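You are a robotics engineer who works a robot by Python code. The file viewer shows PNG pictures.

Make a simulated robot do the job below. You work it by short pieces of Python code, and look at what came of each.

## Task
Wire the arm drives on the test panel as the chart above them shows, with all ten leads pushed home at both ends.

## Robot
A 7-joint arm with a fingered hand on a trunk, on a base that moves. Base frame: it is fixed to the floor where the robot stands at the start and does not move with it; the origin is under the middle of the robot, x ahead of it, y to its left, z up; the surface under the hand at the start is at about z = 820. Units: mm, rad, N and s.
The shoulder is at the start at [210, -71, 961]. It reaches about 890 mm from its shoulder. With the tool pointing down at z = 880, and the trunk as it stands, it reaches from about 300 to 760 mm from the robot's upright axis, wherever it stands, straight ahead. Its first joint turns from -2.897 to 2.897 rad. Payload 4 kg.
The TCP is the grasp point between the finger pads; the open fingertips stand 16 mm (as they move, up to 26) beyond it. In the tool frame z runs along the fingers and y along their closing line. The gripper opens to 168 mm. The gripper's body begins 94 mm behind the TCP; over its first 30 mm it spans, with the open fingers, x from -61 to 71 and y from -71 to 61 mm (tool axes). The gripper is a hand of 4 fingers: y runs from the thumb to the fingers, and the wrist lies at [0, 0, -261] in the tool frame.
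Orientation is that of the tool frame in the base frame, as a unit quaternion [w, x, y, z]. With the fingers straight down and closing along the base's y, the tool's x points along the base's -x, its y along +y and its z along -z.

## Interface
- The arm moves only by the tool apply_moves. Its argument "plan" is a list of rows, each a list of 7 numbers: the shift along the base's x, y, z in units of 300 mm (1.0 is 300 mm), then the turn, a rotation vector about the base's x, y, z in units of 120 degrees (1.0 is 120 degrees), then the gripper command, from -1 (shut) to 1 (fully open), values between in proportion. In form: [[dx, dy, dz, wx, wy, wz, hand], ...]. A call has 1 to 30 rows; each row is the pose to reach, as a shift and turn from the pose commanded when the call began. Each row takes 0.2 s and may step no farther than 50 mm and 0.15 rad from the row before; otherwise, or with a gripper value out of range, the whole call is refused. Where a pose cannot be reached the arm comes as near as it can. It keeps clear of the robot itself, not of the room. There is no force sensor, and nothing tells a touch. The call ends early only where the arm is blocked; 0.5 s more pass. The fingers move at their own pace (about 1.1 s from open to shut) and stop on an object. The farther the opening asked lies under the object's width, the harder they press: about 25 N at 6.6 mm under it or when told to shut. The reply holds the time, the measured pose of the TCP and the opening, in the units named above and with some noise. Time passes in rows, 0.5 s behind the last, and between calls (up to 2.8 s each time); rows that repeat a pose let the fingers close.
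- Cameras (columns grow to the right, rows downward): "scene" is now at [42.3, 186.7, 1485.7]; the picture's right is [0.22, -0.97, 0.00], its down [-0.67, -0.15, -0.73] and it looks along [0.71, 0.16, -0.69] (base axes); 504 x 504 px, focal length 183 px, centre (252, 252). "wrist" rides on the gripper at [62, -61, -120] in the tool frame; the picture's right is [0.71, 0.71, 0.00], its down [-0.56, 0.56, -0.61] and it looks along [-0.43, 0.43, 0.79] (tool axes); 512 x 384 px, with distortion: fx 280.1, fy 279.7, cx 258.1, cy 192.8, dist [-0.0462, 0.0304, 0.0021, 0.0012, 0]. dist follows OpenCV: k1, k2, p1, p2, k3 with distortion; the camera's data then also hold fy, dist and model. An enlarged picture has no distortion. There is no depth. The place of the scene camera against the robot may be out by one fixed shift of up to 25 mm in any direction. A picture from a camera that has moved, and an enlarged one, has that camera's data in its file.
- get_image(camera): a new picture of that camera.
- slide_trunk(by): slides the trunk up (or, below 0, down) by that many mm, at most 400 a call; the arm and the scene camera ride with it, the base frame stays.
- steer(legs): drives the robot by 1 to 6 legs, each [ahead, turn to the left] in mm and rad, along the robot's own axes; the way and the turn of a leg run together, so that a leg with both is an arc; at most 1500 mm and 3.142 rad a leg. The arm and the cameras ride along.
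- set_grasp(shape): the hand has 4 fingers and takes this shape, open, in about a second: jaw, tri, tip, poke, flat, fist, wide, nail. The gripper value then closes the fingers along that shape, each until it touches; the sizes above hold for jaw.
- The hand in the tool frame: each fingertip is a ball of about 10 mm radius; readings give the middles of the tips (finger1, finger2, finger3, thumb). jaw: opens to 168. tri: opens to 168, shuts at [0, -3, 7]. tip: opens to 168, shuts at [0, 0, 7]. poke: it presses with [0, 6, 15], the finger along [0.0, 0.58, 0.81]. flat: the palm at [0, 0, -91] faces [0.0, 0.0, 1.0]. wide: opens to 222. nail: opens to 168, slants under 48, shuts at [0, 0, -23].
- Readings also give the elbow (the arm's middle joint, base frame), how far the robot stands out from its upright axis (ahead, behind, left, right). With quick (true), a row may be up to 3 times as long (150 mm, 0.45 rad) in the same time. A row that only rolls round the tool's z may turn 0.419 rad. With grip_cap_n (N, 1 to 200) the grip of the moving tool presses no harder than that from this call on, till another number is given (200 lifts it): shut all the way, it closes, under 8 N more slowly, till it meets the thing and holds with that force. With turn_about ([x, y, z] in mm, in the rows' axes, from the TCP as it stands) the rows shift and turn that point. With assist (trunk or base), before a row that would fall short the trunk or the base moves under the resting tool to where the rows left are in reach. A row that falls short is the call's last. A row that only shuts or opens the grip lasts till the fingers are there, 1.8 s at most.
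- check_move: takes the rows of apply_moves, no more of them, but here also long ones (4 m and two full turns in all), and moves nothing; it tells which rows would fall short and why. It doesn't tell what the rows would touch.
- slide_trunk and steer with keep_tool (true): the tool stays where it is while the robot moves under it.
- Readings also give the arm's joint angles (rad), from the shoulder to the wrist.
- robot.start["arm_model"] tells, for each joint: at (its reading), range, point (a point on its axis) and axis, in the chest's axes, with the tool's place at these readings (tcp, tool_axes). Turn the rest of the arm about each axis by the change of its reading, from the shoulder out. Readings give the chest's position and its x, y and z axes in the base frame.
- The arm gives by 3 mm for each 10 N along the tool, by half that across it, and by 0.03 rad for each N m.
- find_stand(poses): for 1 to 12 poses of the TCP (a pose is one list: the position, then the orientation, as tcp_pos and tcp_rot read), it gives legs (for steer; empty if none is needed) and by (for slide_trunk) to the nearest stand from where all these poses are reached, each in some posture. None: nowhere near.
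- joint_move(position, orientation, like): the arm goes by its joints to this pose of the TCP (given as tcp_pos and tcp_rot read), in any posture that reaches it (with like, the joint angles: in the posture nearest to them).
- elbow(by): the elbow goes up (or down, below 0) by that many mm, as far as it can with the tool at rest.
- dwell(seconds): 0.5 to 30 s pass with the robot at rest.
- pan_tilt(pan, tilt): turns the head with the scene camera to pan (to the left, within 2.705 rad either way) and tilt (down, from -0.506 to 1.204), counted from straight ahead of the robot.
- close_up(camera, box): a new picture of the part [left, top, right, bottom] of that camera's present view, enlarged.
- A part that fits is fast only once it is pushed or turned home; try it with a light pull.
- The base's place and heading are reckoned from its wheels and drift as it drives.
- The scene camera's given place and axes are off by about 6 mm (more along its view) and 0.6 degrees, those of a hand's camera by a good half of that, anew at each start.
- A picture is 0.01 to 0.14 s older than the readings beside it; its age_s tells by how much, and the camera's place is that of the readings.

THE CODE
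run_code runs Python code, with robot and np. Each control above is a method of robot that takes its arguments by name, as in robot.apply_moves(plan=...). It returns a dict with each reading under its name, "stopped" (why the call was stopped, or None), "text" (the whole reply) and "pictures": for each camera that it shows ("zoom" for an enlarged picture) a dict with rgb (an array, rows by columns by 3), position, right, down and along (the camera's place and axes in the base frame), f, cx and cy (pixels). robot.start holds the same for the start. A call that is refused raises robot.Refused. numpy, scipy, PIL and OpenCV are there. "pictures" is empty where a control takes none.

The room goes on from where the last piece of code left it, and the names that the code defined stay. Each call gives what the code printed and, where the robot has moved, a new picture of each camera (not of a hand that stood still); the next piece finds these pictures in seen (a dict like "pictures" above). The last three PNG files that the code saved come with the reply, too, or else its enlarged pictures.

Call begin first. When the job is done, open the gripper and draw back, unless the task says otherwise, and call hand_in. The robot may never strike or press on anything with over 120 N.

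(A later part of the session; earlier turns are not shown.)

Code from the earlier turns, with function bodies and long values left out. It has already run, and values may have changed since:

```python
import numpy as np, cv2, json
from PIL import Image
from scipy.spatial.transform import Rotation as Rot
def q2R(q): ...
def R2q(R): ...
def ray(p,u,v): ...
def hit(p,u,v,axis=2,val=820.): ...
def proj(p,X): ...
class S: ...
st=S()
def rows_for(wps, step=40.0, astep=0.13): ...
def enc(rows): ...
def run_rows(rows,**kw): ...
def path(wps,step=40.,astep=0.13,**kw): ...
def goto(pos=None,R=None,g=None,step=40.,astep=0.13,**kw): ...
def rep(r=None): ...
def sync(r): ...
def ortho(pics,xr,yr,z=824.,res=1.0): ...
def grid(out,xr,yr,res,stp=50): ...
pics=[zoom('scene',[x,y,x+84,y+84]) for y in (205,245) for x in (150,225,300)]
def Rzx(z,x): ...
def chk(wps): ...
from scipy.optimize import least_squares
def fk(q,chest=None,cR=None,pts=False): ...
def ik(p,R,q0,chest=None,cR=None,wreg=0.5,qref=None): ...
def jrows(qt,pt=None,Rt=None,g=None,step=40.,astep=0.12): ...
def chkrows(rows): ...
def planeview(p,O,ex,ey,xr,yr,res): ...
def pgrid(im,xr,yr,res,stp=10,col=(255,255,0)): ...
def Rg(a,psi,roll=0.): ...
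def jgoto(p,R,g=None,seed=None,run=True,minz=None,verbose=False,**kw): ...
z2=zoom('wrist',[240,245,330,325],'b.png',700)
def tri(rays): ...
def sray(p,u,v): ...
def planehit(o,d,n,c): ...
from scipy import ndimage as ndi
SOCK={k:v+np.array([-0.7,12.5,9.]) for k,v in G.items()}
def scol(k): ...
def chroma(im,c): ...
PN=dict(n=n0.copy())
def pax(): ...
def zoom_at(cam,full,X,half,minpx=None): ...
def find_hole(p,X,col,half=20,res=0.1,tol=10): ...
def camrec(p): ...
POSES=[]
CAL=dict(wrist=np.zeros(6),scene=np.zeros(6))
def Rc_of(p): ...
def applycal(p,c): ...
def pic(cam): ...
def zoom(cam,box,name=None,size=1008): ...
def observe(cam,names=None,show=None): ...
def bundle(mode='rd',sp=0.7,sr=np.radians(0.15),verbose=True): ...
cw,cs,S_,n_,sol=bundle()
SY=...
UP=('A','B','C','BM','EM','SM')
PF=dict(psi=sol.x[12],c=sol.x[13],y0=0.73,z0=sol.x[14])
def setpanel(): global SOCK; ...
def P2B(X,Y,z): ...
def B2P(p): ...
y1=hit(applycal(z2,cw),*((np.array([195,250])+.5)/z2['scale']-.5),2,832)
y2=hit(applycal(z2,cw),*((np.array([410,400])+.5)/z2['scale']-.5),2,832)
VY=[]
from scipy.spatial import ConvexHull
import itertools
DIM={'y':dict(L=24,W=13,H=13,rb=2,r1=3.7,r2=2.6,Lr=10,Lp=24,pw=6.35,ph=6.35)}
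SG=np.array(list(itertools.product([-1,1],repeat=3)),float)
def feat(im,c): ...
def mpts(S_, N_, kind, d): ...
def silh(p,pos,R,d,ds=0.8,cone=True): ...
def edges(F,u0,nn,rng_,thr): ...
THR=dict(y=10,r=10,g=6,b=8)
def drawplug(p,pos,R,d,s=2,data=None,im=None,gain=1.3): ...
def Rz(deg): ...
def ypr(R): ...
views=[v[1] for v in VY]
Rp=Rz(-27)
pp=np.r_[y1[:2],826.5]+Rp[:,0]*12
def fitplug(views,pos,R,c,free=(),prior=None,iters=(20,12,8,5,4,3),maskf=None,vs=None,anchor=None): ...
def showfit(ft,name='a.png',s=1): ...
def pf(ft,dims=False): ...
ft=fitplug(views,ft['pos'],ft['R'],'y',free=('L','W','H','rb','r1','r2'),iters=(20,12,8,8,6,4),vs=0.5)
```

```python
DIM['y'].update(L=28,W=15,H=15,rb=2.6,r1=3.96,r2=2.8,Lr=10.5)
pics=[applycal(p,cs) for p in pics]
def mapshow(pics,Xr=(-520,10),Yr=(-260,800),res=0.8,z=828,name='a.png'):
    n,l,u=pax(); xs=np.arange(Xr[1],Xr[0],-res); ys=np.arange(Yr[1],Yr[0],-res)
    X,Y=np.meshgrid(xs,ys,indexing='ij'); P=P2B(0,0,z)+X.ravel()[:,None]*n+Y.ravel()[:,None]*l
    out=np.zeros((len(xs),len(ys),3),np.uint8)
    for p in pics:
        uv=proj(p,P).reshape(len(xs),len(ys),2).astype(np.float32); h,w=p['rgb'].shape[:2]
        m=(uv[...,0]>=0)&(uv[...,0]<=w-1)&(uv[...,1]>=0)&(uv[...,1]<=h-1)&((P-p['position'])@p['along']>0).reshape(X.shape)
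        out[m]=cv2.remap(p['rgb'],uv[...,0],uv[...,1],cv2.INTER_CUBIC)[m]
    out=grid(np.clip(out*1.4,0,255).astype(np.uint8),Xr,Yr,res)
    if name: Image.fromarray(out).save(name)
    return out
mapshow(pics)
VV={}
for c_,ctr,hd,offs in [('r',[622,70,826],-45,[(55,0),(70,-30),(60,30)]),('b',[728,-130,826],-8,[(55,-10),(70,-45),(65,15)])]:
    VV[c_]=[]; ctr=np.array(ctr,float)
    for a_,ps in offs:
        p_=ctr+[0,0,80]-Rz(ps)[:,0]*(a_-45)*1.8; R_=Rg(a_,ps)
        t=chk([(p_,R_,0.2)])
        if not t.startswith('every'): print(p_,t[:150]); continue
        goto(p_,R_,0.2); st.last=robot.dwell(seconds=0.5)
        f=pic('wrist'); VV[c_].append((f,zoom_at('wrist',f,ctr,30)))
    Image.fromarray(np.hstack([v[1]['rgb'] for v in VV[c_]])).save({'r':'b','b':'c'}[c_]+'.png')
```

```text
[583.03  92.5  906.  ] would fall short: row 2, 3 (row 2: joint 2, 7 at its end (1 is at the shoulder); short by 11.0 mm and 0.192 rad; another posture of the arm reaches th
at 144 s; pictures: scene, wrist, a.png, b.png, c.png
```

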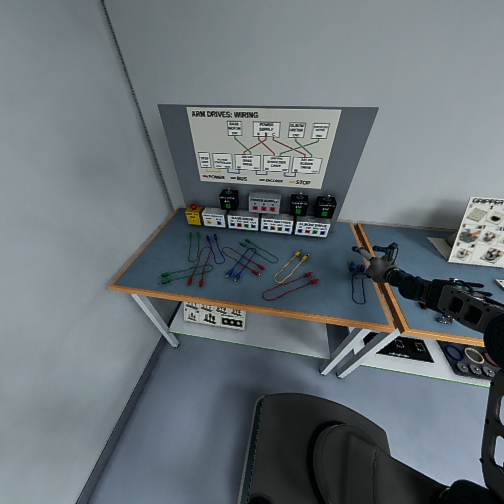

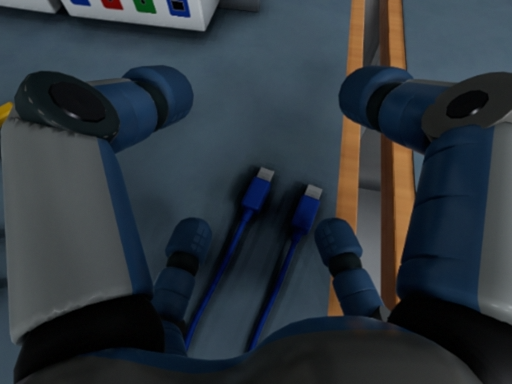

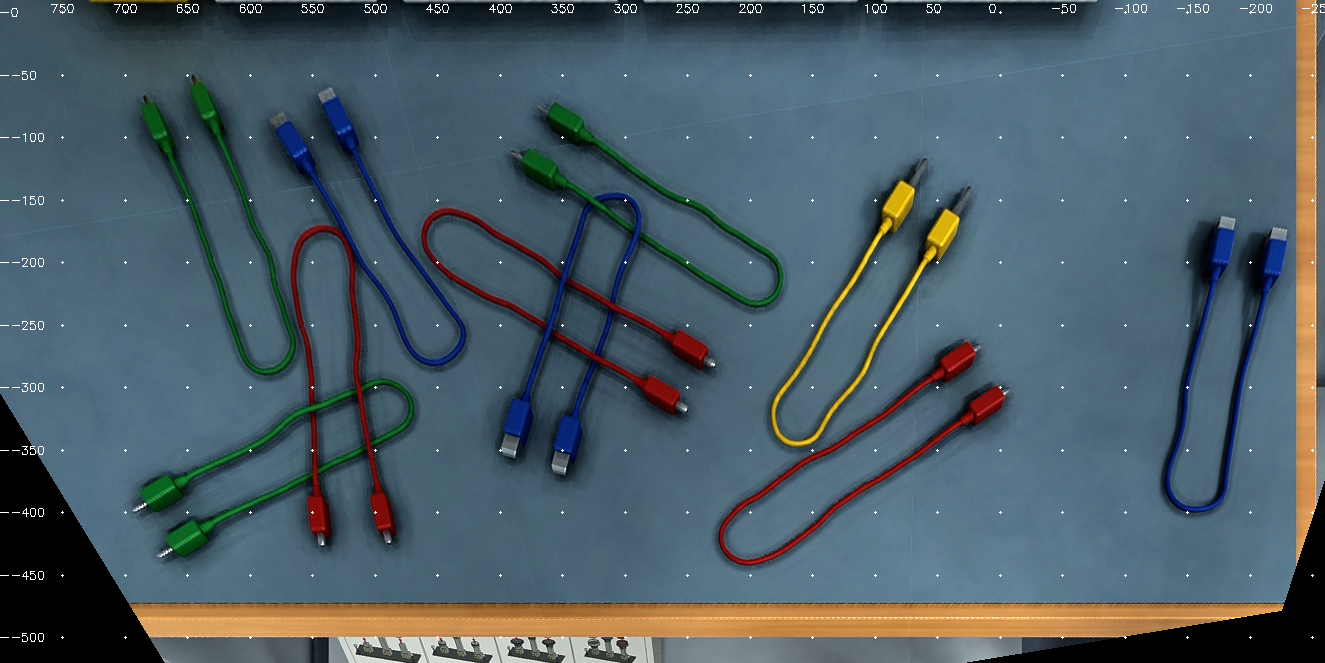

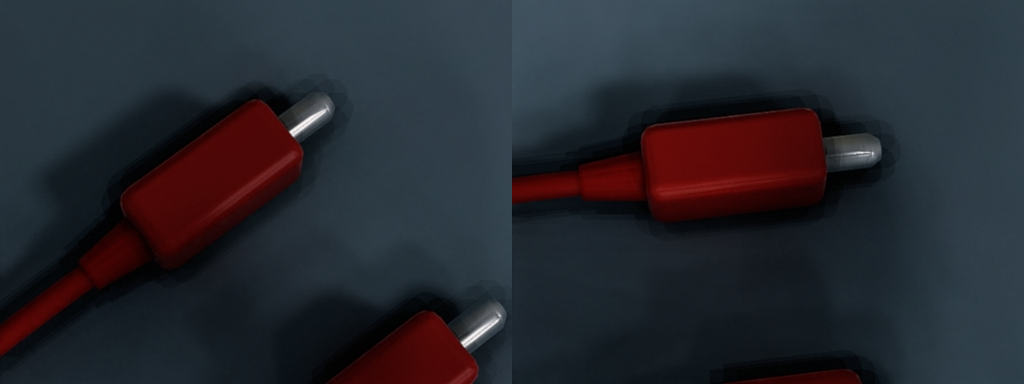

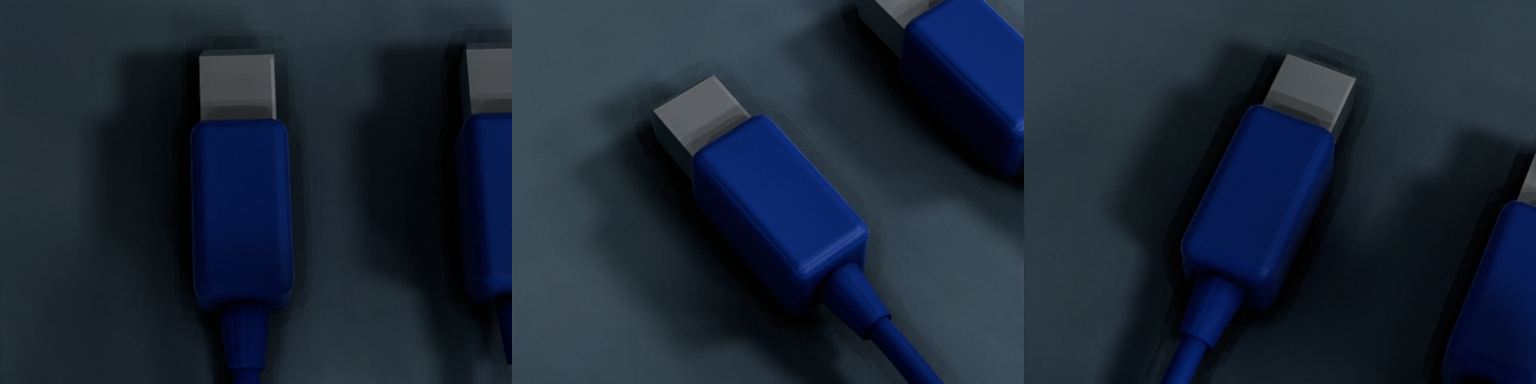

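```python
DIM['r']=dict(L=28,W=13,H=13,rb=2.3,r1=3.96,r2=2.8,Lr=10.5,Lp=10,pw=5.5,ph=5.5)
DIM['b']=dict(L=28,W=15,H=13,rb=2.3,r1=3.96,r2=2.8,Lr=10.5,Lp=14,pw=11.7,ph=8)
DIM['g']=dict(L=28,W=13,H=13,rb=2.3,r1=3.96,r2=2.8,Lr=10.5,Lp=14,pw=3.5,ph=3.5)
def initplug(p,c,X,hd,zc=None):
    # body centre from the colour blob on the plane of the plug's middle
    d=DIM[c]; zc=820+d['H']/2 if zc is None else zc
    res=0.4; X=np.r_[X[:2],zc]; im=planeview(p,X,[1,0,0],[0,1,0],(-40,40),(-40,40),res)
    m=(cv2.GaussianBlur(feat(im,c),(0,0),1)>THR[c]).astype(np.uint8)
    k=cv2.getStructuringElement(cv2.MORPH_ELLIPSE,(27,27)); m=cv2.morphologyEx(m,cv2.MORPH_OPEN,k)
    lab,N=ndi.label(m); best=None
    for i in range(1,N+1):
        yy,xx=np.nonzero(lab==i); P=np.stack([xx,yy],1)*res-40; cen=P.mean(0)
        if len(P)*res*res<150: continue
        if best is None or np.linalg.norm(cen)<np.linalg.norm(best[0]): best=(cen,P)
    cen,P=best; w,V=np.linalg.eigh(np.cov(P.T)); ax=V[:,1]
    if ax@Rz(hd)[:2,0]<0: ax=-ax
    h=np.degrees(np.arctan2(ax[1],ax[0]))
    return X+np.r_[cen,0]+Rz(h)[:,0]*d['L']/2,Rz(h)
ims=[]
for c_,ctr,hd in [('r',[622,70,826],-45),('b',[728,-130,826],-8)]:
    views=[v[1] for v in VV[c_]]
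    pp,Rp=initplug(views[0],c_,np.array(ctr,float),hd)
    ft=fitplug(views,pp,Rp,c_,free=('L','W','H'),iters=(30,20,12,8,5),vs=0.5,prior=[10,10,1,2,2,10]); pf(ft,1)
    DIM[c_].update({k:ft['d'][k] for k in 'LWH'})
    ft=fitplug(views,ft['pos'],ft['R'],c_,free=('L','W','H','rb','r1','r2'),iters=(12,8,8,6,4),vs=0.5); pf(ft,1); showfit(ft,{'r':'a','b':'b'}[c_]+'.png',1)
    VV[c_+'fit']=ft
```

```text
pos [632.29  65.88 824.73] ypr [-52.61   0.19  -2.28] n 219 / 236 med 0.26 sd [0.43 0.36 0.69 0.69 0.26 0.1 ] ({'L': 27.97, 'W': 12.81, 'H': 12.53, 'rb': 2.3, 'r1': 3.96, 'r2': 2.8, 'Lr': 10.5, 'Lp': 10, 'pw': 5.5, 'ph': 5.5}, array([ 0.25, -0.07, -0.38, -0.25,  0.06, -0.05]))
pos [632.22  65.85 824.77] ypr [-52.64   0.12  -1.78] n 217 / 235 med 0.20 sd [1.34 0.42 3.49 0.8  0.28 0.11] ({'L': 28.02, 'W': 12.89, 'H': 12.73, 'rb': 2.49, 'r1': 3.96, 'r2': 2.73, 'Lr': 10.5, 'Lp': 10, 'pw': 5.5, 'ph': 5.5}, array([ 0.22, -0.04, -0.08, -0.22,  0.04,  0.08]))
pos [ 737.88 -129.4   826.76] ypr [-8.35  0.24 -0.22] n 332 / 363 med 0.24 sd [0.36 0.3  0.54 0.12 0.12 0.03] ({'L': 27.87, 'W': 14.83, 'H': 14.56, 'rb': 2.3, 'r1': 3.96, 'r2': 2.8, 'Lr': 10.5, 'Lp': 14, 'pw': 11.7, 'ph': 8}, array([ 0.13,  0.48,  0.18, -0.07, -0.44,  0.16, -0.06, -0.04, -0.26]))
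pos [ 737.68 -129.31  827.37] ypr [-8.34  0.22 -0.2 ] n 333 / 366 med 0.20 sd [0.6  0.32 1.22 0.13 0.12 0.03] ({'L': 27.96, 'W': 14.85, 'H': 14.7, 'rb': 2.54, 'r1': 3.98, 'r2': 2.73, 'Lr': 10.5, 'Lp': 14, 'pw': 11.7, 'ph': 8}, array([ 0.29,  0.4 , -0.11, -0.17, -0.18,  0.35, -0.12, -0.22, -0.24]))
at 144 s; pictures: a.png, b.png
```

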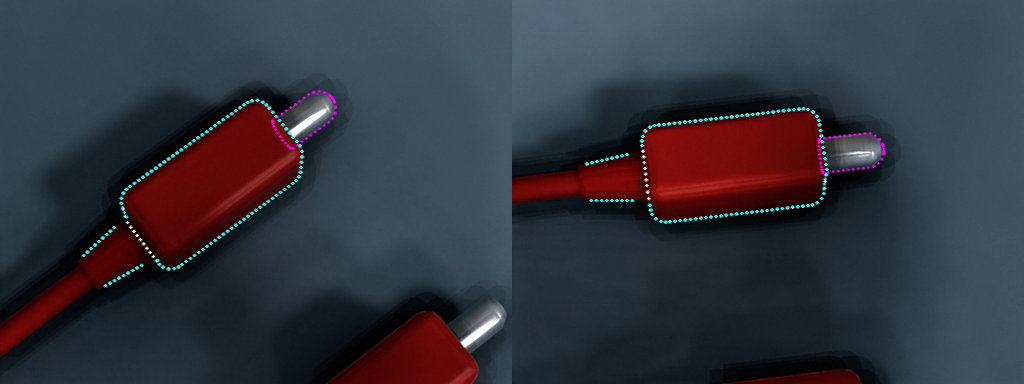

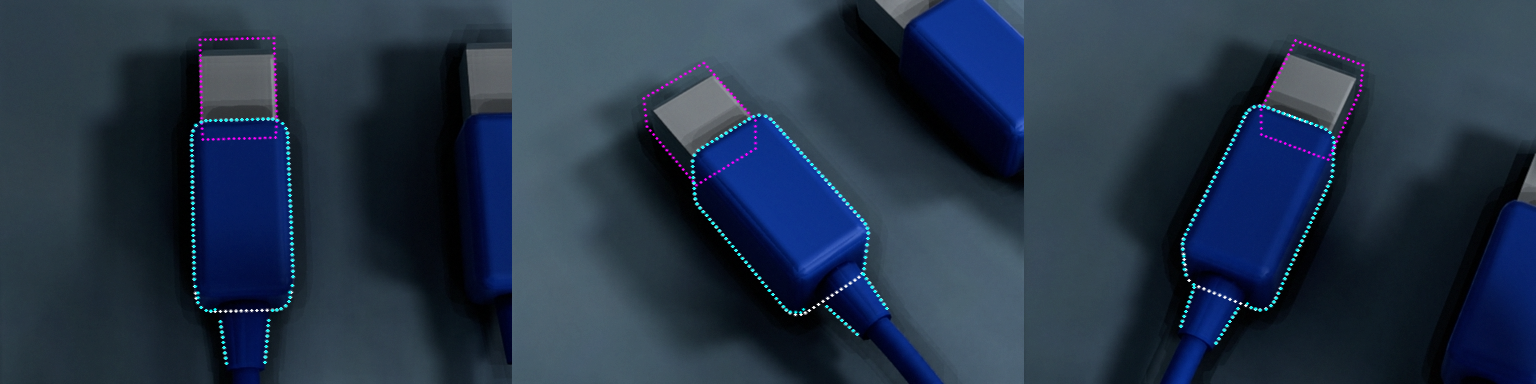

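```python
DIM['r'].update(L=28,W=12.88,H=12.8,rb=2.5,r1=3.96,r2=2.73,Lp=9.5,rt=2.2)
DIM['b'].update(L=28,W=14.88,H=14.78,rb=2.55,r1=3.98,r2=2.73,Lp=12)
DIM['g'].update(L=28,W=12.88,H=12.8,rb=2.5,r1=3.96,r2=2.73)
T=[];RR=[]
for P in POSES:
    if P['cam']!='wrist': continue
    Rt=q2R(P['rd']['tcp_rot']); t=Rt.T@(P['full']['position']-np.array(P['rd']['tcp_pos'])); Rr=Rt.T@Rc_of(P['full']); T.append(t); RR.append(Rr)
    print(t,np.degrees(Rot.from_matrix(Rr@RR[0].T).as_rotvec()))
CT=np.mean(T,0); CR=Rot.from_matrix(RR).mean().as_matrix(); print(CT); print(CR)
def toolpose(p):
    raw=p['raw']; Rt=Rc_of(raw)@CR.T; return raw['position']-Rt@CT,Rt
def intool(p):
    # the same picture with its camera given in the tool frame
    q=dict(p['raw']); q['position']=CT; q['right'],q['down'],q['along']=CR.T; q['rgb']=p['rgb']; return applycal(q,CAL['wrist'])
def g_of_r(r): return 2*(2*(r-9.6))/168.-1
goto(None,None,g_of_r(28.5)); r=robot.dwell(seconds=1); st.last=r; print(r['opening'],r['fingertips'])
zp=zoom('wrist',[180,105,350,255]); zt=intool(zp)
im=cv2.resize(np.clip(zp['rgb']*1.6,0,255).astype(np.uint8),None,fx=2,fy=2,interpolation=cv2.INTER_CUBIC)
for tp in r['fingertips']:
    tp=np.array(tp); uv=proj(zt,tp)*2+.5; rad=10*zt['f']/((tp-zt['position'])@zt['along'])*2
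    cv2.circle(im,tuple(int(v) for v in uv),int(rad),(255,255,0),1); cv2.circle(im,tuple(int(v) for v in uv),2,(255,255,0),-1)
Image.fromarray(im).save('a.png')
```

```text
[  61.18  -61.47 -118.89] [0. 0. 0.]
[  61.65  -62.66 -120.2 ] [ 0.05 -0.05 -0.18]
[  61.04  -62.37 -119.12] [ 0.03 -0.15 -0.23]
[  62.01  -61.6  -118.67] [-0.01 -0.18 -0.05]
[  62.13  -62.12 -118.82] [-0.04  0.04 -0.06]
[  62.68  -63.11 -120.46] [ 0.   -0.   -0.07]
[  61.6   -60.52 -117.87] [-0.01 -0.08 -0.12]
[  61.2   -60.99 -118.86] [ 0.    0.03 -0.07]
[  63.08  -61.32 -119.21] [ 0.08 -0.05 -0.06]
[  62.64  -60.97 -119.03] [ 0.07 -0.   -0.03]
[  61.92  -61.71 -119.11]
[[ 0.71 -0.56 -0.43]
 [ 0.71  0.56  0.44]
 [-0.   -0.61  0.79]]
38.5 [[27.3, 0.5, 6.9], [0.4, 28.2, 6.9], [-28.1, -0.1, 6.8], [-0.2, -28.3, 6.1]]
at 148 s; pictures: scene, wrist, a.png
```

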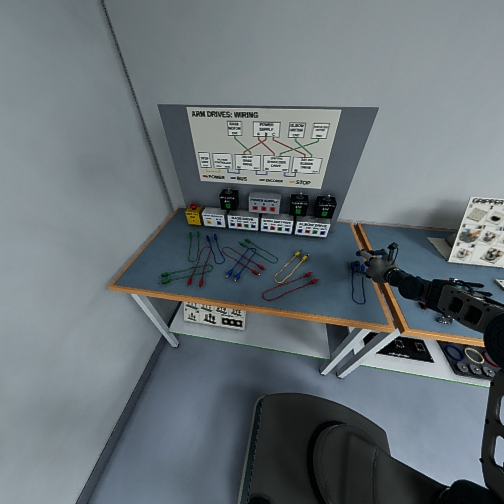

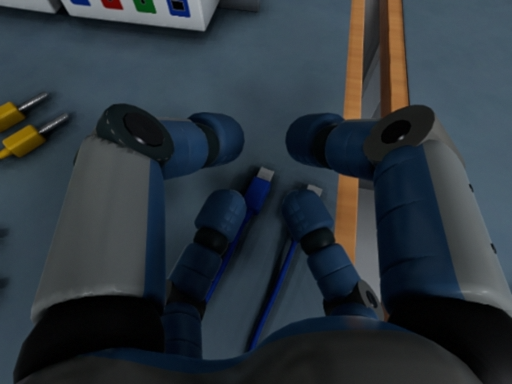

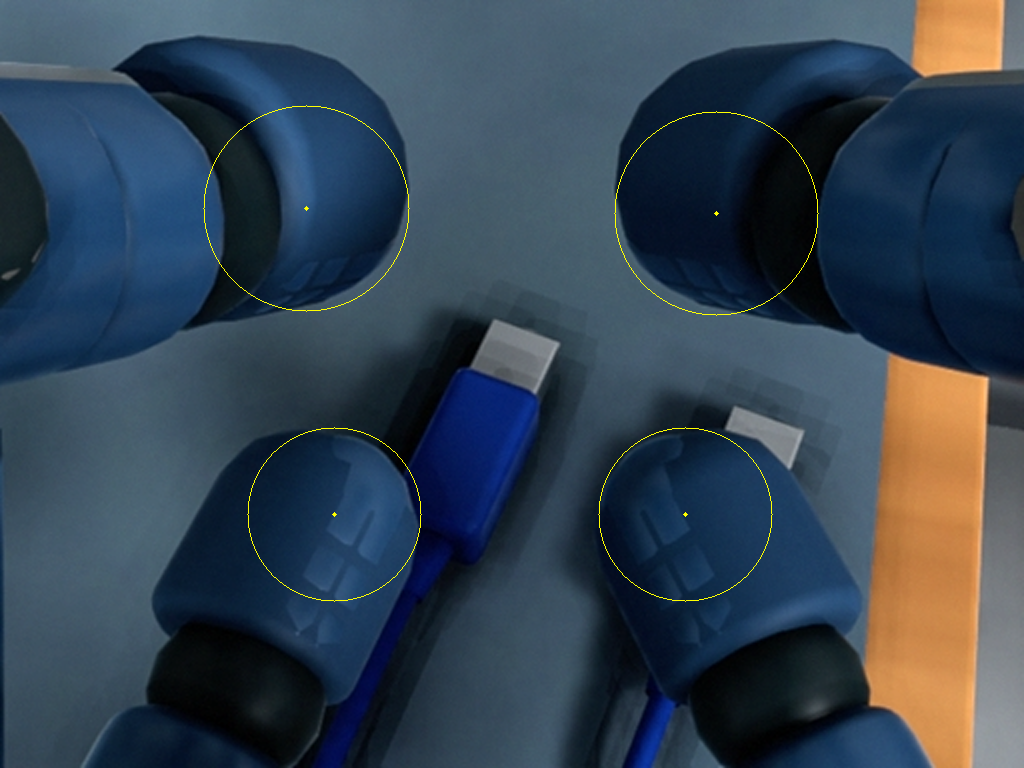

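```python
FT=np.array([1,-1,0])/np.sqrt(2); ST_=np.array([1,1,0])/np.sqrt(2); ZT=np.array([0,0,1.])
def Lt(r): return -r/np.sqrt(2)*FT+6.8*ZT
def rcon(c): return (DIM[c]['W']/2+9.7)*np.sqrt(2)
def knuckle(T):
    T=np.array(T,float); r=np.hypot(T[0],T[1]); rho=np.r_[T[:2]/max(r,1e-6),0]
    b=np.array([46,-97.]); t=np.array([r,T[2]]); D=np.linalg.norm(t-b); e=(t-b)/D
    a=(53**2-62**2+D*D)/(2*D); h=np.sqrt(max(53**2-a*a,0)); k=b+a*e+h*np.array([e[1],-e[0]])
    return rho*k[0]+ZT*k[1]
def segdist_rays(o,D,A,B):
    ts=np.linspace(0,1,12); P=A[None]+(B-A)[None]*ts[:,None]-o
    return np.linalg.norm(np.cross(D[:,None,:],P[None]),axis=2).min(1)
def fingermask(tips,low=False):
    def mf(p,u0):
        D=np.array(p['along'])+((u0[:,0]-p['cx'])/p['f'])[:,None]*p['right']+((u0[:,1]-p['cy'])/p['f'])[:,None]*p['down']; D/=np.linalg.norm(D,axis=1)[:,None]
        ok=np.ones(len(u0),bool)
        for i,T in enumerate(tips):
            T=np.array(T,float); K=knuckle(T); u=(T-K)/np.linalg.norm(T-K)
            if i in (0,3): ok&=segdist_rays(p['position'],D,T-3.5*u,T-25*u)>12.8
            elif low: ok&=segdist_rays(p['position'],D,T-3.5*u,T-18*u)>12.3
        return ok
    return mf
def w2t(pos,R): return st.R.T@(np.array(pos)-st.pos),st.R.T@R
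def t2w(pos,R): return st.pos+st.R@pos,st.R@R
def wzoom_t(Xt,half=28):
    # enlarged wrist picture about a point of the tool frame
    full=intool(dict(raw=dict(POSES[0]['full']),rgb=np.zeros((384,512,3),np.uint8)))
    return intool(zoom_at('wrist',full,np.array(Xt,float),half))
def seeplug(c,pt,Rt,prior=None,iters=(20,12,8,5,4),low=False,show=None,half=26,p=None,s=1.5):
    d=DIM[c]; cen=pt+Rt[:,0]*((d['Lp']-d['L']-d['Lr'])/2)
    p=p or wzoom_t(cen,max(half,(d['Lp']+d['L']+d['Lr'])/2+3))
    ft=fitplug([p],pt,Rt,c,prior=prior,iters=iters,maskf=fingermask(st.last['fingertips'],low))
    if show: showfit(ft,show,s)
    return ft
def gframe(pt,Rt,r=None,c=None):
    # plug seen from the grasp: pinch point in plug axes, tilt of the tool against the plug
    tips=np.array(st.last['fingertips']); L=(tips[1]+tips[2])/2 if r is None else Lt(r)
    B=np.stack([FT,-ST_,-ZT],1); M=B.T@Rt   # plug axes in (f,left,-z)
    e=np.degrees(Rot.from_matrix(M).as_euler('YZX'))
    return Rt.T@(L-pt),e
PW=np.array([737.7,-129.3,827.4]); RW=Rz(-8.34); c_='b'; A_=55
def grasp_pose(PW,hd,c,a,dp,hz,r):
    R=Rg(a,hd); L=np.array(PW)-Rz(hd)[:,0]*dp; L[2]=820+hz
    L=L-R@(Lt(r)-Lt(rcon(c)))*np.array([0,0,1])   # keep the lower tips at hz for this opening
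    return L-R@Lt(rcon(c)),R
p_,R_=grasp_pose(PW,-8.34,'b',55,21,13.5,28.5); print(p_)
print(chk([(p_+[0,0,60],R_,None),(p_,R_,None)]))
goto(p_+[0,0,60],R_); goto(p_+[0,0,20],R_); st.last=robot.dwell(seconds=0.5); rep()
ft=seeplug('b',*w2t(PW,RW),prior=[10,10,10,1,1,10],show='a.png'); pf(ft); print(t2w(ft['pos'],ft['R'])[0],ypr(st.R@ft['R']),gframe(ft['pos'],ft['R'],28.5))
```

```text
[ 721.14 -126.87  853.91]
every row is in reach
fingertips at the last pose, as now bent (base frame): [[736.0, -151.0, 866.0], [713.0, -147.0, 833.0], [719.0, -108.0, 833.0], [741.0, -111.0, 866.0]]
t 150.1 tcp [723.8, -128.7, 872.0] err [ 2.66 -1.83 -1.91] rerr(deg) [-0.11  0.1  -0.03] open 38.3 q [1.55, -1.745, 0.801, 1.477, 0.278, -0.065, 2.574] elbow [270.8, -122.2, 1182.9]
pos [-22.01  20.91  42.02] ypr [ -45.36  -47.65 -176.43] n 114 / 121 med 0.26 sd [0.22 0.23 0.37 0.23 0.5  0.07] 
[ 738.08 -128.57  824.94] [-8.1  -7.35  3.27] (array([-19.16,   1.1 ,  31.26]), array([47.65,  0.24,  3.3 ]))
at 150 s; pictures: scene, wrist, a.png
```

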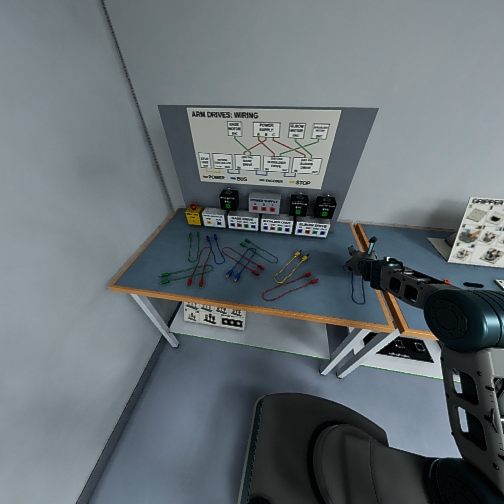

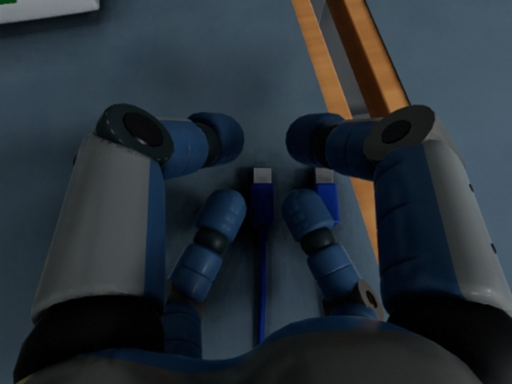

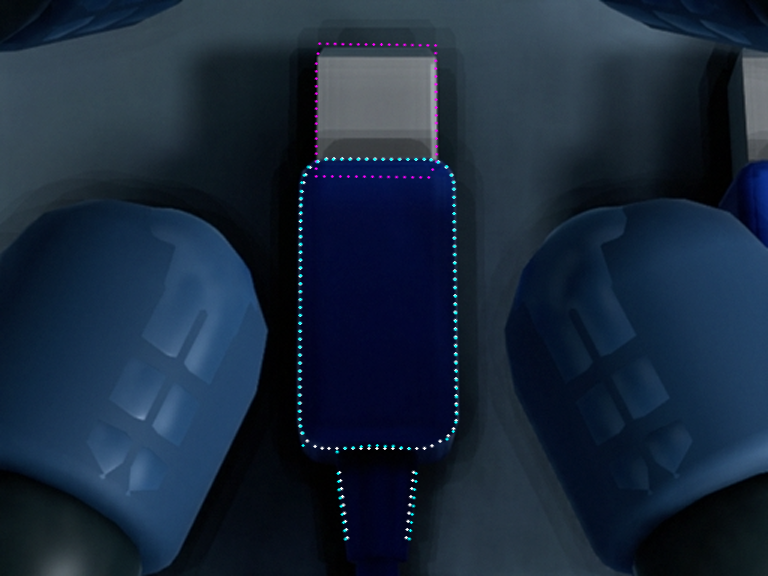

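```python
p=ft['data'][0][0]; im=p['rgb']
print(im[285:325:2,222].T); print(im[200,192:212].T); print(im[98:114,252].T); print(im[340,220:240].T)
g_=(255*(im/255.)**0.5).astype(np.uint8)
f1=cv2.GaussianBlur(feat(im,'b'),(0,0),0.7); nf=f1/(cv2.GaussianBlur(im.astype(np.float32).sum(2),(0,0),0.7)+8)
Image.fromarray(np.hstack([g_,np.repeat(np.clip(128+nf*160,0,255).astype(np.uint8)[...,None],3,2)])).resize((1536,576)).save('a.png')
```

```text
[[ 2  2  2  3  3  3  4  2  2  3  2  2  2  0  0  1  0  1  1  3]
 [ 4  6  6  6  6  6  8  6  5  5  5  4  3  1  0  1  1  1  1  3]
 [31 35 35 37 36 34 32 26 22 19 16 13  8  2  1  1  1  1  1  3]]
[[ 0  1  0  1  1  0  4 17  5  2  1  1  2  2  2  3  1  2  2  2]
 [ 1  1  0  2  1  0  9 25 12  7  6  5  5  5  4  6  4  5  5  5]
 [ 1  2  1  3  4  6 21 44 34 30 28 27 29 29 29 30 27 28 29 30]]
[[44 44 45 43 43 43 42 36 20  7  5  7  3  3  5  5]
 [47 46 47 46 47 47 46 42 30 20 19 20 16 16 19 19]
 [49 49 50 49 49 49 52 56 56 58 64 67 62 60 63 63]]
[[ 1  0  1  3  0  1  0  1  3  2  2  0  2  0  1  1  0  0  0  1]
 [ 0  0  0  2  0  1  0  2  4  4  5  3  4  2  3  3  3  3  3  3]
 [ 2  0  1  3  0  2  3 11 20 23 24 22 24 24 25 26 25 24 24 22]]
at 150 s; pictures: a.png
```

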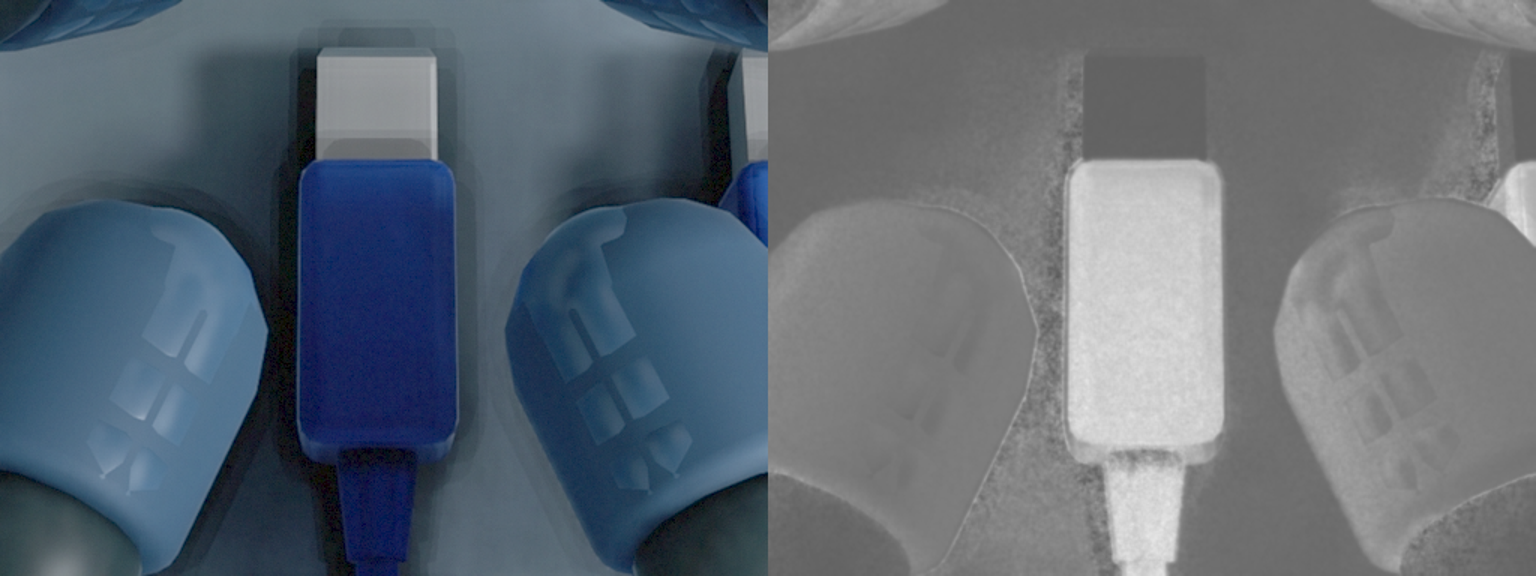

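```python
THN=dict(y=0.13,r=0.12,g=0.07,b=0.17)
def prep(im,c):
    f=cv2.GaussianBlur(im.astype(np.float32),(0,0),0.8)
    nf=feat(f,c)/(f.sum(2)+8)
    return np.dstack([nf,cv2.GaussianBlur(im.astype(np.float32),(0,0),0.6)])
def edges(F,u0,nn,rng_,thr):
    ts=np.arange(-rng_-6,rng_+6.01,0.5); tt=np.stack([-nn[:,1],nn[:,0]],1)
    prof=0
    for w in (-2,-1,0,1,2):
        X=(u0[:,None,:]+ts[None,:,None]*nn[:,None,:]+w*tt[:,None,:]).astype(np.float32)
        prof=prof+cv2.remap(F,X[...,0],X[...,1],cv2.INTER_LINEAR,borderMode=cv2.BORDER_REPLICATE)/5
    h,w=F.shape[:2]; inb=(u0[:,0]>4)&(u0[:,0]<w-5)&(u0[:,1]>4)&(u0[:,1]<h-5)
    off=np.zeros(len(u0)); ok=np.zeros(len(u0),bool)
    for i in range(len(u0)):
        ins=prof[i,:,0]>thr
        cand=[j for j in range(8,len(ts)-10) if ins[j] and not ins[j+1] and ins[j-5:j].all() and not ins[j+1:j+7].any()]
        if not cand or not inb[i]: continue
        j=min(cand,key=lambda j:abs(ts[j]))
        if prof[i,j-8:j-2,0].max()-prof[i,j+3:j+9,0].min()<0.2: continue
        lo=j-4; hi=j+6; rgb=prof[i,:,1:]; g=np.linalg.norm(rgb[lo+1:hi+1]-rgb[lo-1:hi-1],axis=1); gm=g.max()
        if gm<3: continue
        k=int(np.argmax(g)); a,b=max(k-2,0),min(k+3,len(g))
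        w_=np.clip(g[a:b]-0.5*gm,0,None)
        off[i]=(w_*ts[lo+a:lo+b]).sum()/w_.sum(); ok[i]=True
    return off,ok
import inspect
def fitplug(views,pos,R,c,free=(),prior=None,iters=(20,12,8,5,4,3),maskf=None,vs=None,anchor=None,rear=False):
    d=dict(DIM[c]); pos=np.array(pos,float); pos0,R0=(pos.copy(),R.copy()) if anchor is None else anchor
    Fs=[prep(p['rgb'],c) for p in views]
    prior=np.array([50,50,50,30,30,30.]) if prior is None else np.array(prior,float)
    nv=len(views) if vs else 0; sh=np.zeros((len(views),3)); nf=len(free); npri=6+3*nv
    SIG=1.5
    for rg in iters:
        data=[]
        for p,F,s_ in zip(views,Fs,sh):
            S_,N_,K,u0,nn=silh(p,pos+s_,R,d); off,ok=edges(F,u0,nn,rg,THN[c])
            if maskf is not None: ok&=maskf(p,u0)
            if not rear and c=='b': ok&=~((K==0)&(S_[:,0]<0)&(S_[:,2]<0.9)&(N_[:,0]<-0.02))
            data.append((p,S_[ok],N_[ok],K[ok],(u0+off[:,None]*nn)[ok],nn[ok],len(ok)))
        def f(x):
            dd=dict(d); dd.update({k:x[6+i] for i,k in enumerate(free)})
            Rn=R@Rot.from_rotvec(x[3:6]).as_matrix(); pn=pos+x[:3]; shn=x[6+nf:].reshape(-1,3) if nv else sh
            res=[((proj(p,mpts(S_,N_,K,dd)@Rn.T+pn+s_).reshape(-1,2)-tg)*nn).sum(1)/SIG for (p,S_,N_,K,tg,nn,_),s_ in zip(data,shn) if len(K)]
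            cen=np.array([-d['L']*0.75,0,0])
            return np.concatenate(res+[R0.T@(pn+Rn@cen-pos0-R0@cen)/prior[:3],np.degrees(Rot.from_matrix(R0.T@Rn).as_rotvec())/prior[3:],x[6+nf:]/(vs or 1)])
        def loss(z):
            s2=(max(0.7,rg/4.)/SIG)**2; rho=np.empty((3,len(z))); t=1+z/s2
            rho[0]=s2*np.log(t); rho[1]=1/t; rho[2]=0
            rho[0,-npri:]=z[-npri:]; rho[1,-npri:]=1; return rho
        s=least_squares(f,np.r_[np.zeros(6),[d[k] for k in free],sh.ravel()[:3*nv]],loss=loss,x_scale=np.r_[1,1,1,.02,.02,.02,np.ones(nf+3*nv)],max_nfev=15)
        pos=pos+s.x[:3]; R=R@Rot.from_rotvec(s.x[3:6]).as_matrix(); d.update({k:float(s.x[6+i]) for i,k in enumerate(free)})
        if nv: sh=s.x[6+nf:].reshape(-1,3)
    r=s.fun[:-npri]*SIG
    try: sd=np.sqrt(np.diag(np.linalg.inv(s.jac.T@s.jac)))[:6]*np.r_[1,1,1,57.3,57.3,57.3]
    except Exception: sd=np.full(6,np.nan)
    return dict(pos=pos,R=R,d=d,n=len(r),N=sum(x[6] for x in data),med=float(np.median(np.abs(r))) if len(r) else 9,data=data,sd=sd,sh=sh)
GLUT=(255*(np.arange(256)/255.)**0.6).astype(np.uint8)
def showfit(ft,name='a.png',s=1):
    Image.fromarray(np.hstack([drawplug(dt[0],ft['pos']+sh,ft['R'],ft['d'],s,dt,im=cv2.resize(GLUT[dt[0]['rgb']],None,fx=s,fy=s,interpolation=cv2.INTER_CUBIC)) for dt,sh in zip(ft['data'],ft['sh'])])).save(name)
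for c_,views,f0 in [('y',[v[1] for v in VY],dict(pos=np.array([755.55,124.5,827.5]),R=Rz(-28.7))),('r',[v[1] for v in VV['r']],dict(pos=np.array([632.9,65.85,826.5]),R=Rz(-52.6))),('b',[v[1] for v in VV['b']],VV['bfit'])]:
    f_=fitplug(views,f0['pos'],f0['R'],c_,free=('L','W','H','rb','r1','r2'),iters=(12,8,8,6,4),vs=0.7,rear=True,prior=[5,5,0.3,1,1,5]); pf(f_,1)
f2=seeplug('b',*w2t(PW,RW),prior=[10,10,10,.3,.3,10],show='a.png',p=p); pf(f2); print(t2w(f2['pos'],f2['R'])[0],ypr(st.R@f2['R']),gframe(f2['pos'],f2['R'],28.5))
```

```text
pos [755.66 124.45 827.55] ypr [-28.66  -0.16  -0.21] n 343 / 375 med 0.08 sd [0.45 0.41 0.31 0.33 0.3  0.1 ] ({'L': 28.13, 'W': 15.12, 'H': 15.16, 'rb': 2.68, 'r1': 4.04, 'r2': 2.75, 'Lr': 10.5, 'Lp': 30, 'pw': 6.35, 'ph': 6.35}, array([-0.34,  1.06,  0.49,  0.05, -0.35, -0.13,  0.3 , -0.71, -0.4 ]))
pos [631.69  65.66 826.54] ypr [-52.68  -0.14   0.37] n 216 / 234 med 0.09 sd [0.54 0.5  0.38 0.91 0.64 0.23] ({'L': 28.12, 'W': 13.11, 'H': 13.23, 'rb': 2.7, 'r1': 3.97, 'r2': 2.73, 'Lr': 10.5, 'Lp': 9.5, 'pw': 5.5, 'ph': 5.5, 'rt': 2.2}, array([ 0.27,  0.12, -0.19, -0.3 , -0.13,  0.14]))
pos [ 737.7  -129.29  827.54] ypr [-8.21 -0.23  0.12] n 314 / 365 med 0.11 sd [0.46 0.41 0.32 0.35 0.34 0.09] ({'L': 28.09, 'W': 15.18, 'H': 14.81, 'rb': 2.72, 'r1': 4.02, 'r2': 2.74, 'Lr': 10.5, 'Lp': 12, 'pw': 11.7, 'ph': 8}, array([ 0.34,  0.47, -0.07,  0.02, -0.31, -0.05, -0.35, -0.16,  0.14]))
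pos [-20.26  19.01  37.26] ypr [ -45.38  -55.   -179.72] n 84 / 120 med 0.22 sd [0.32 0.34 0.64 0.29 0.3  0.16] 
[ 735.71 -128.12  829.79] [-8.12 -0.   -0.03] (array([-20.59,  -0.82,  23.71]), array([55.  ,  0.22, -0.03]))
at 150 s; pictures: a.png
```

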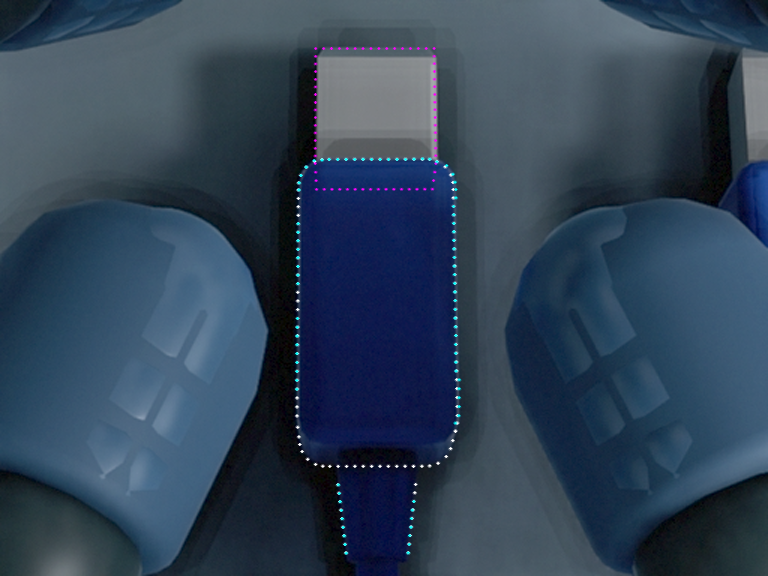

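```python
for c_ in 'yb': DIM[c_].update(L=28.1,W=15.12,H=15.1,rb=2.7,r1=4.02,r2=2.74)
for c_ in 'rg': DIM[c_].update(L=28.1,W=13.12,H=13.1,rb=2.7,r1=4.0,r2=2.74)
DIM['b']['Lp']=12
def test(c='b'):
    p=zoom_at('wrist',pic('wrist'),PW-RW[:,0]*13,28)
    f2=seeplug(c,*w2t(PW,RW),prior=[10,10,10,.3,.3,10],p=intool(p),iters=(20,10,5,4))
    tp,tR=toolpose(p)
    # TCP error seen from the plug
    Rt=RW@f2['R'].T; tv=PW-Rt@f2['pos']
    print('cmd',st.pos,'| read-cmd',np.array(st.last['tcp_pos'])-st.pos,'cam-cmd',tp-st.pos,'| vis-cmd',tv-st.pos,'n',f2['n'],'%.2f'%f2['med'])
test()
base=st.pos.copy()
for d_ in ([0,1,0],[0,2,0],[0,2.5,0],[0,2,0],[0,0,0],[1,0,0],[2,0,0],[0,0,0],[0,0,1],[0,0,2],[0,0,0],[0,0,0]):
    goto(base+d_); test()
```

```text
cmd [ 721.14 -126.87  873.91] | read-cmd [ 2.66 -1.83 -1.91] cam-cmd [ 0.94 -1.7  -1.25] | vis-cmd [ 1.03 -1.    0.35] n 81 0.16
cmd [ 721.14 -125.87  873.91] | read-cmd [ 2.06 -1.23 -1.21] cam-cmd [ 0.45 -0.56 -1.37] | vis-cmd [ 0.78 -1.01  0.45] n 85 0.15
cmd [ 721.14 -124.87  873.91] | read-cmd [ 0.36 -1.53 -1.01] cam-cmd [-0.07 -2.17 -0.21] | vis-cmd [ 0.65 -1.14  0.19] n 82 0.19
cmd [ 721.14 -124.37  873.91] | read-cmd [ 0.36 -1.93 -1.01] cam-cmd [-0.06 -2.48 -0.2 ] | vis-cmd [ 1.   -1.42 -0.7 ] n 86 0.24
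cmd [ 721.14 -124.87  873.91] | read-cmd [ 0.36 -1.43 -1.01] cam-cmd [-0.07 -2.09 -0.21] | vis-cmd [ 1.09 -0.99 -0.97] n 89 0.30
cmd [ 721.14 -126.87  873.91] | read-cmd [ 0.76 -1.83 -0.41] cam-cmd [ 1.9  -1.24 -0.52] | vis-cmd [ 1.15 -0.86  1.06] n 85 0.16
cmd [ 722.14 -126.87  873.91] | read-cmd [-0.24 -1.93 -0.41] cam-cmd [ 0.9  -1.33 -0.52] | vis-cmd [ 0.07 -1.06  1.28] n 84 0.17
cmd [ 723.14 -126.87  873.91] | read-cmd [ 0.46 -1.83 -0.51] cam-cmd [-0.42 -1.95 -0.32] | vis-cmd [ 0.03 -0.91  1.19] n 81 0.17
cmd [ 721.14 -126.87  873.91] | read-cmd [ 0.86 -2.83  0.29] cam-cmd [ 1.26 -1.19 -0.83] | vis-cmd [ 1.03 -1.15  1.45] n 88 0.15
cmd [ 721.14 -126.87  874.91] | read-cmd [ 0.46 -1.83  0.19] cam-cmd [-0.4  -1.22 -0.1 ] | vis-cmd [ 0.16 -1.22  1.4 ] n 88 0.18
cmd [ 721.14 -126.87  875.91] | read-cmd [ 0.36 -1.83 -0.11] cam-cmd [ 0.54 -1.02  0.17] | vis-cmd [ 0.19 -1.3   0.97] n 86 0.16
cmd [ 721.14 -126.87  873.91] | read-cmd [ 0.76 -2.23 -0.61] cam-cmd [ 0.46 -1.63  0.56] | vis-cmd [ 0.26 -1.26  1.42] n 84 0.14
cmd [ 721.14 -126.87  873.91] | read-cmd [ 0.76 -2.23 -0.61] cam-cmd [ 0.44 -1.53  0.56] | vis-cmd [ 0.23 -1.2   1.5 ] n 83 0.16
at 155 s; pictures: scene, wrist, 446_zoom.png, 449_zoom.png, 452_zoom.png
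```

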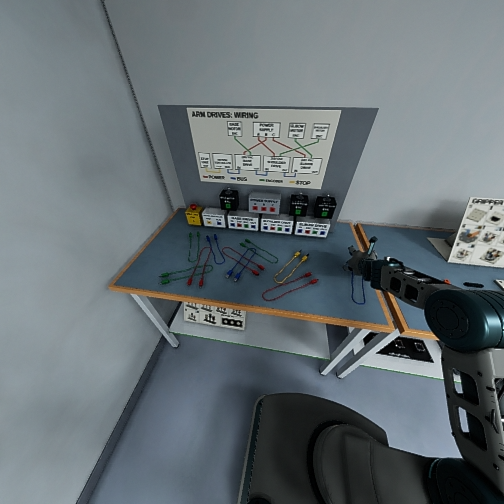

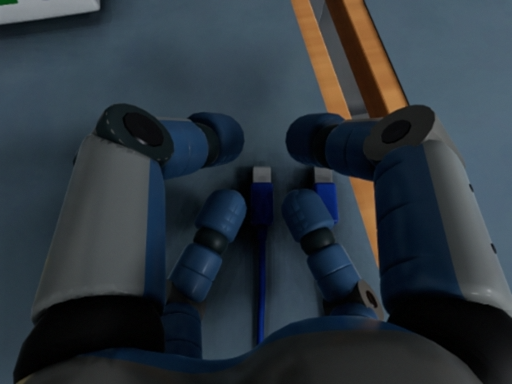

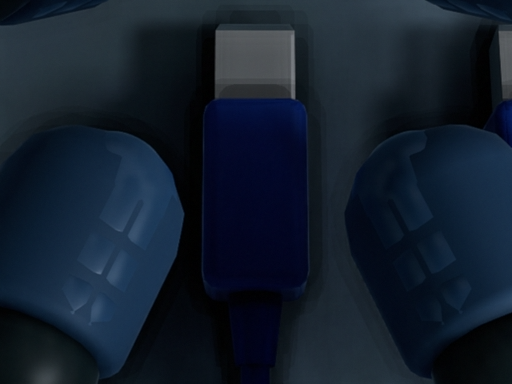

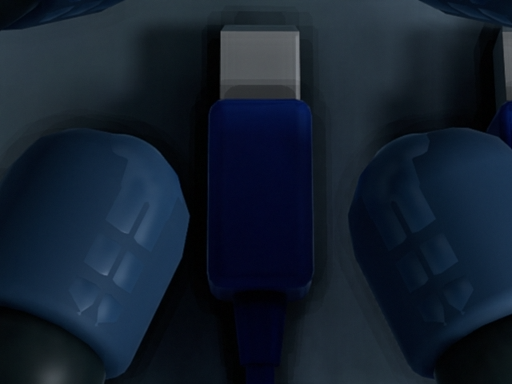

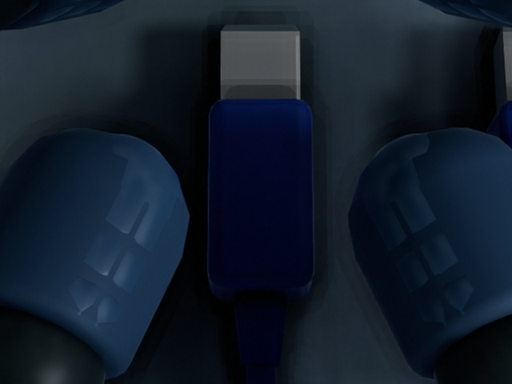

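```python
def tiny(): Image.fromarray(np.zeros((4,4,3),np.uint8)).save('t.png')
def look(c,PW,RW,show=None,prior=(10,10,10,.3,.3,10),r=None,s=1):
    f2=seeplug(c,*w2t(PW,RW),prior=prior,iters=(20,10,5,4),show=show,s=s)
    L,e=gframe(f2['pos'],f2['R'],r)
    print('pinch in plug',L,'ang',e,'n',f2['n'],'%.2f'%f2['med'],'| read-cmd',np.array(st.last['tcp_pos'])-st.pos,'tips',np.array(st.last['fingertips'])[[1,2]].ravel())
    return f2
goto(base+[0,1,-12]); f2=look('b',PW,RW)
goto(base+[0,1,-20],step=8); f2=look('b',PW,RW,'a.png')
z_=zoom('scene',[335,235,395,295],'b.png',700)
```

```text
pinch in plug [-21.59   0.35  12.68] ang [55.    0.06 -0.01] n 90 0.14 | read-cmd [ 0.96 -1.03 -0.11] tips [  0.4  28.2   6.9 -29.5  -0.1   6.9]
pinch in plug [-22.2    0.44   4.55] ang [54.99  0.03 -0.02] n 90 0.12 | read-cmd [-0.24 -1.73 -1.11] tips [  0.4  28.2   6.9 -29.5  -0.1   6.9]
at 157 s; pictures: scene, wrist, a.png, b.png
```

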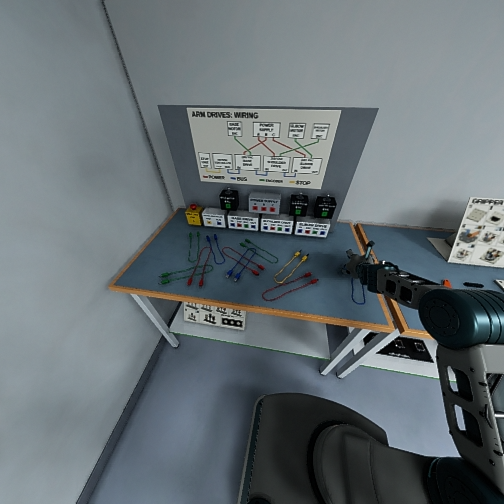

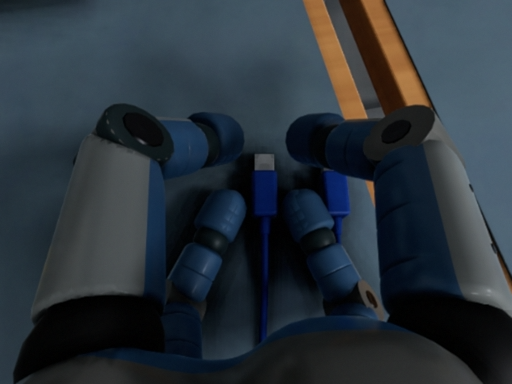

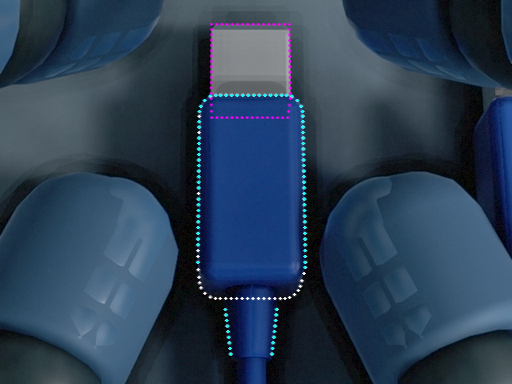

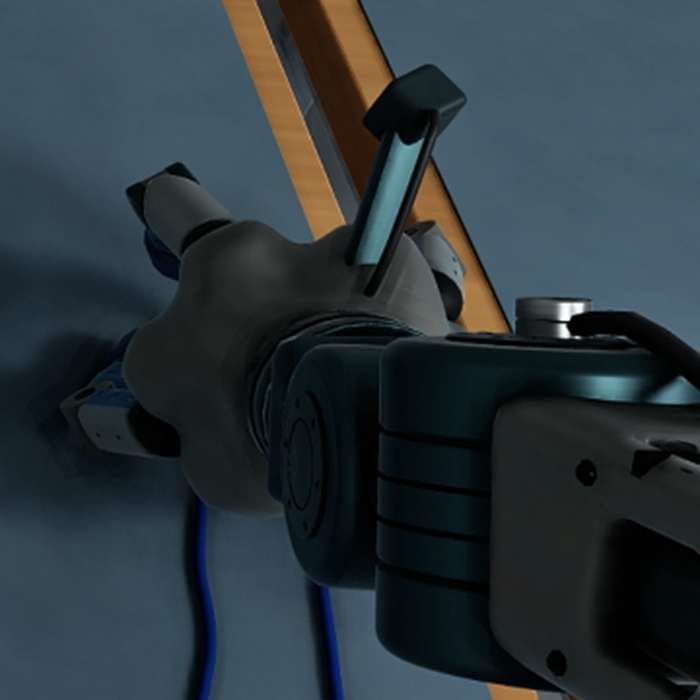

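```python
goto(None,None,g_of_r(25.8)); st.last=robot.dwell(seconds=0.5); f2=look('b',PW,RW)
for i in range(4):
    goto(st.pos+[0,0,-1]); f2=look('b',PW,RW,'a.png')
```

```text
pinch in plug [-21.61  -0.47   5.64] ang [54.99  0.49  0.01] n 75 0.18 | read-cmd [-0.14 -1.53 -0.81] tips [ -1.1  27.5   6.8 -26.1   0.2   7.7]
pinch in plug [-20.82  -0.46   5.14] ang [54.99  0.52 -0.  ] n 83 0.16 | read-cmd [ 0.46 -2.03 -0.11] tips [  0.4  25.6   6.7 -26.1   0.2   7.7]
pinch in plug [-20.86  -0.46   4.19] ang [54.99  0.54 -0.02] n 74 0.17 | read-cmd [ 0.06 -1.63 -0.81] tips [  0.4  25.6   6.7 -26.1   0.2   7.7]
pinch in plug [-20.22  -1.35   3.02] ang [54.99  0.66 -0.01] n 80 0.11 | read-cmd [ 0.16 -2.23 -0.91] tips [  0.4  25.6   6.7 -26.1   0.2   7.7]
pinch in plug [-20.64  -0.7    2.41] ang [54.99  0.64 -0.01] n 79 0.12 | read-cmd [-0.24 -2.03 -0.31] tips [  0.4  25.6   6.7 -26.1   0.2   7.7]
at 160 s; pictures: scene, wrist, a.png
```

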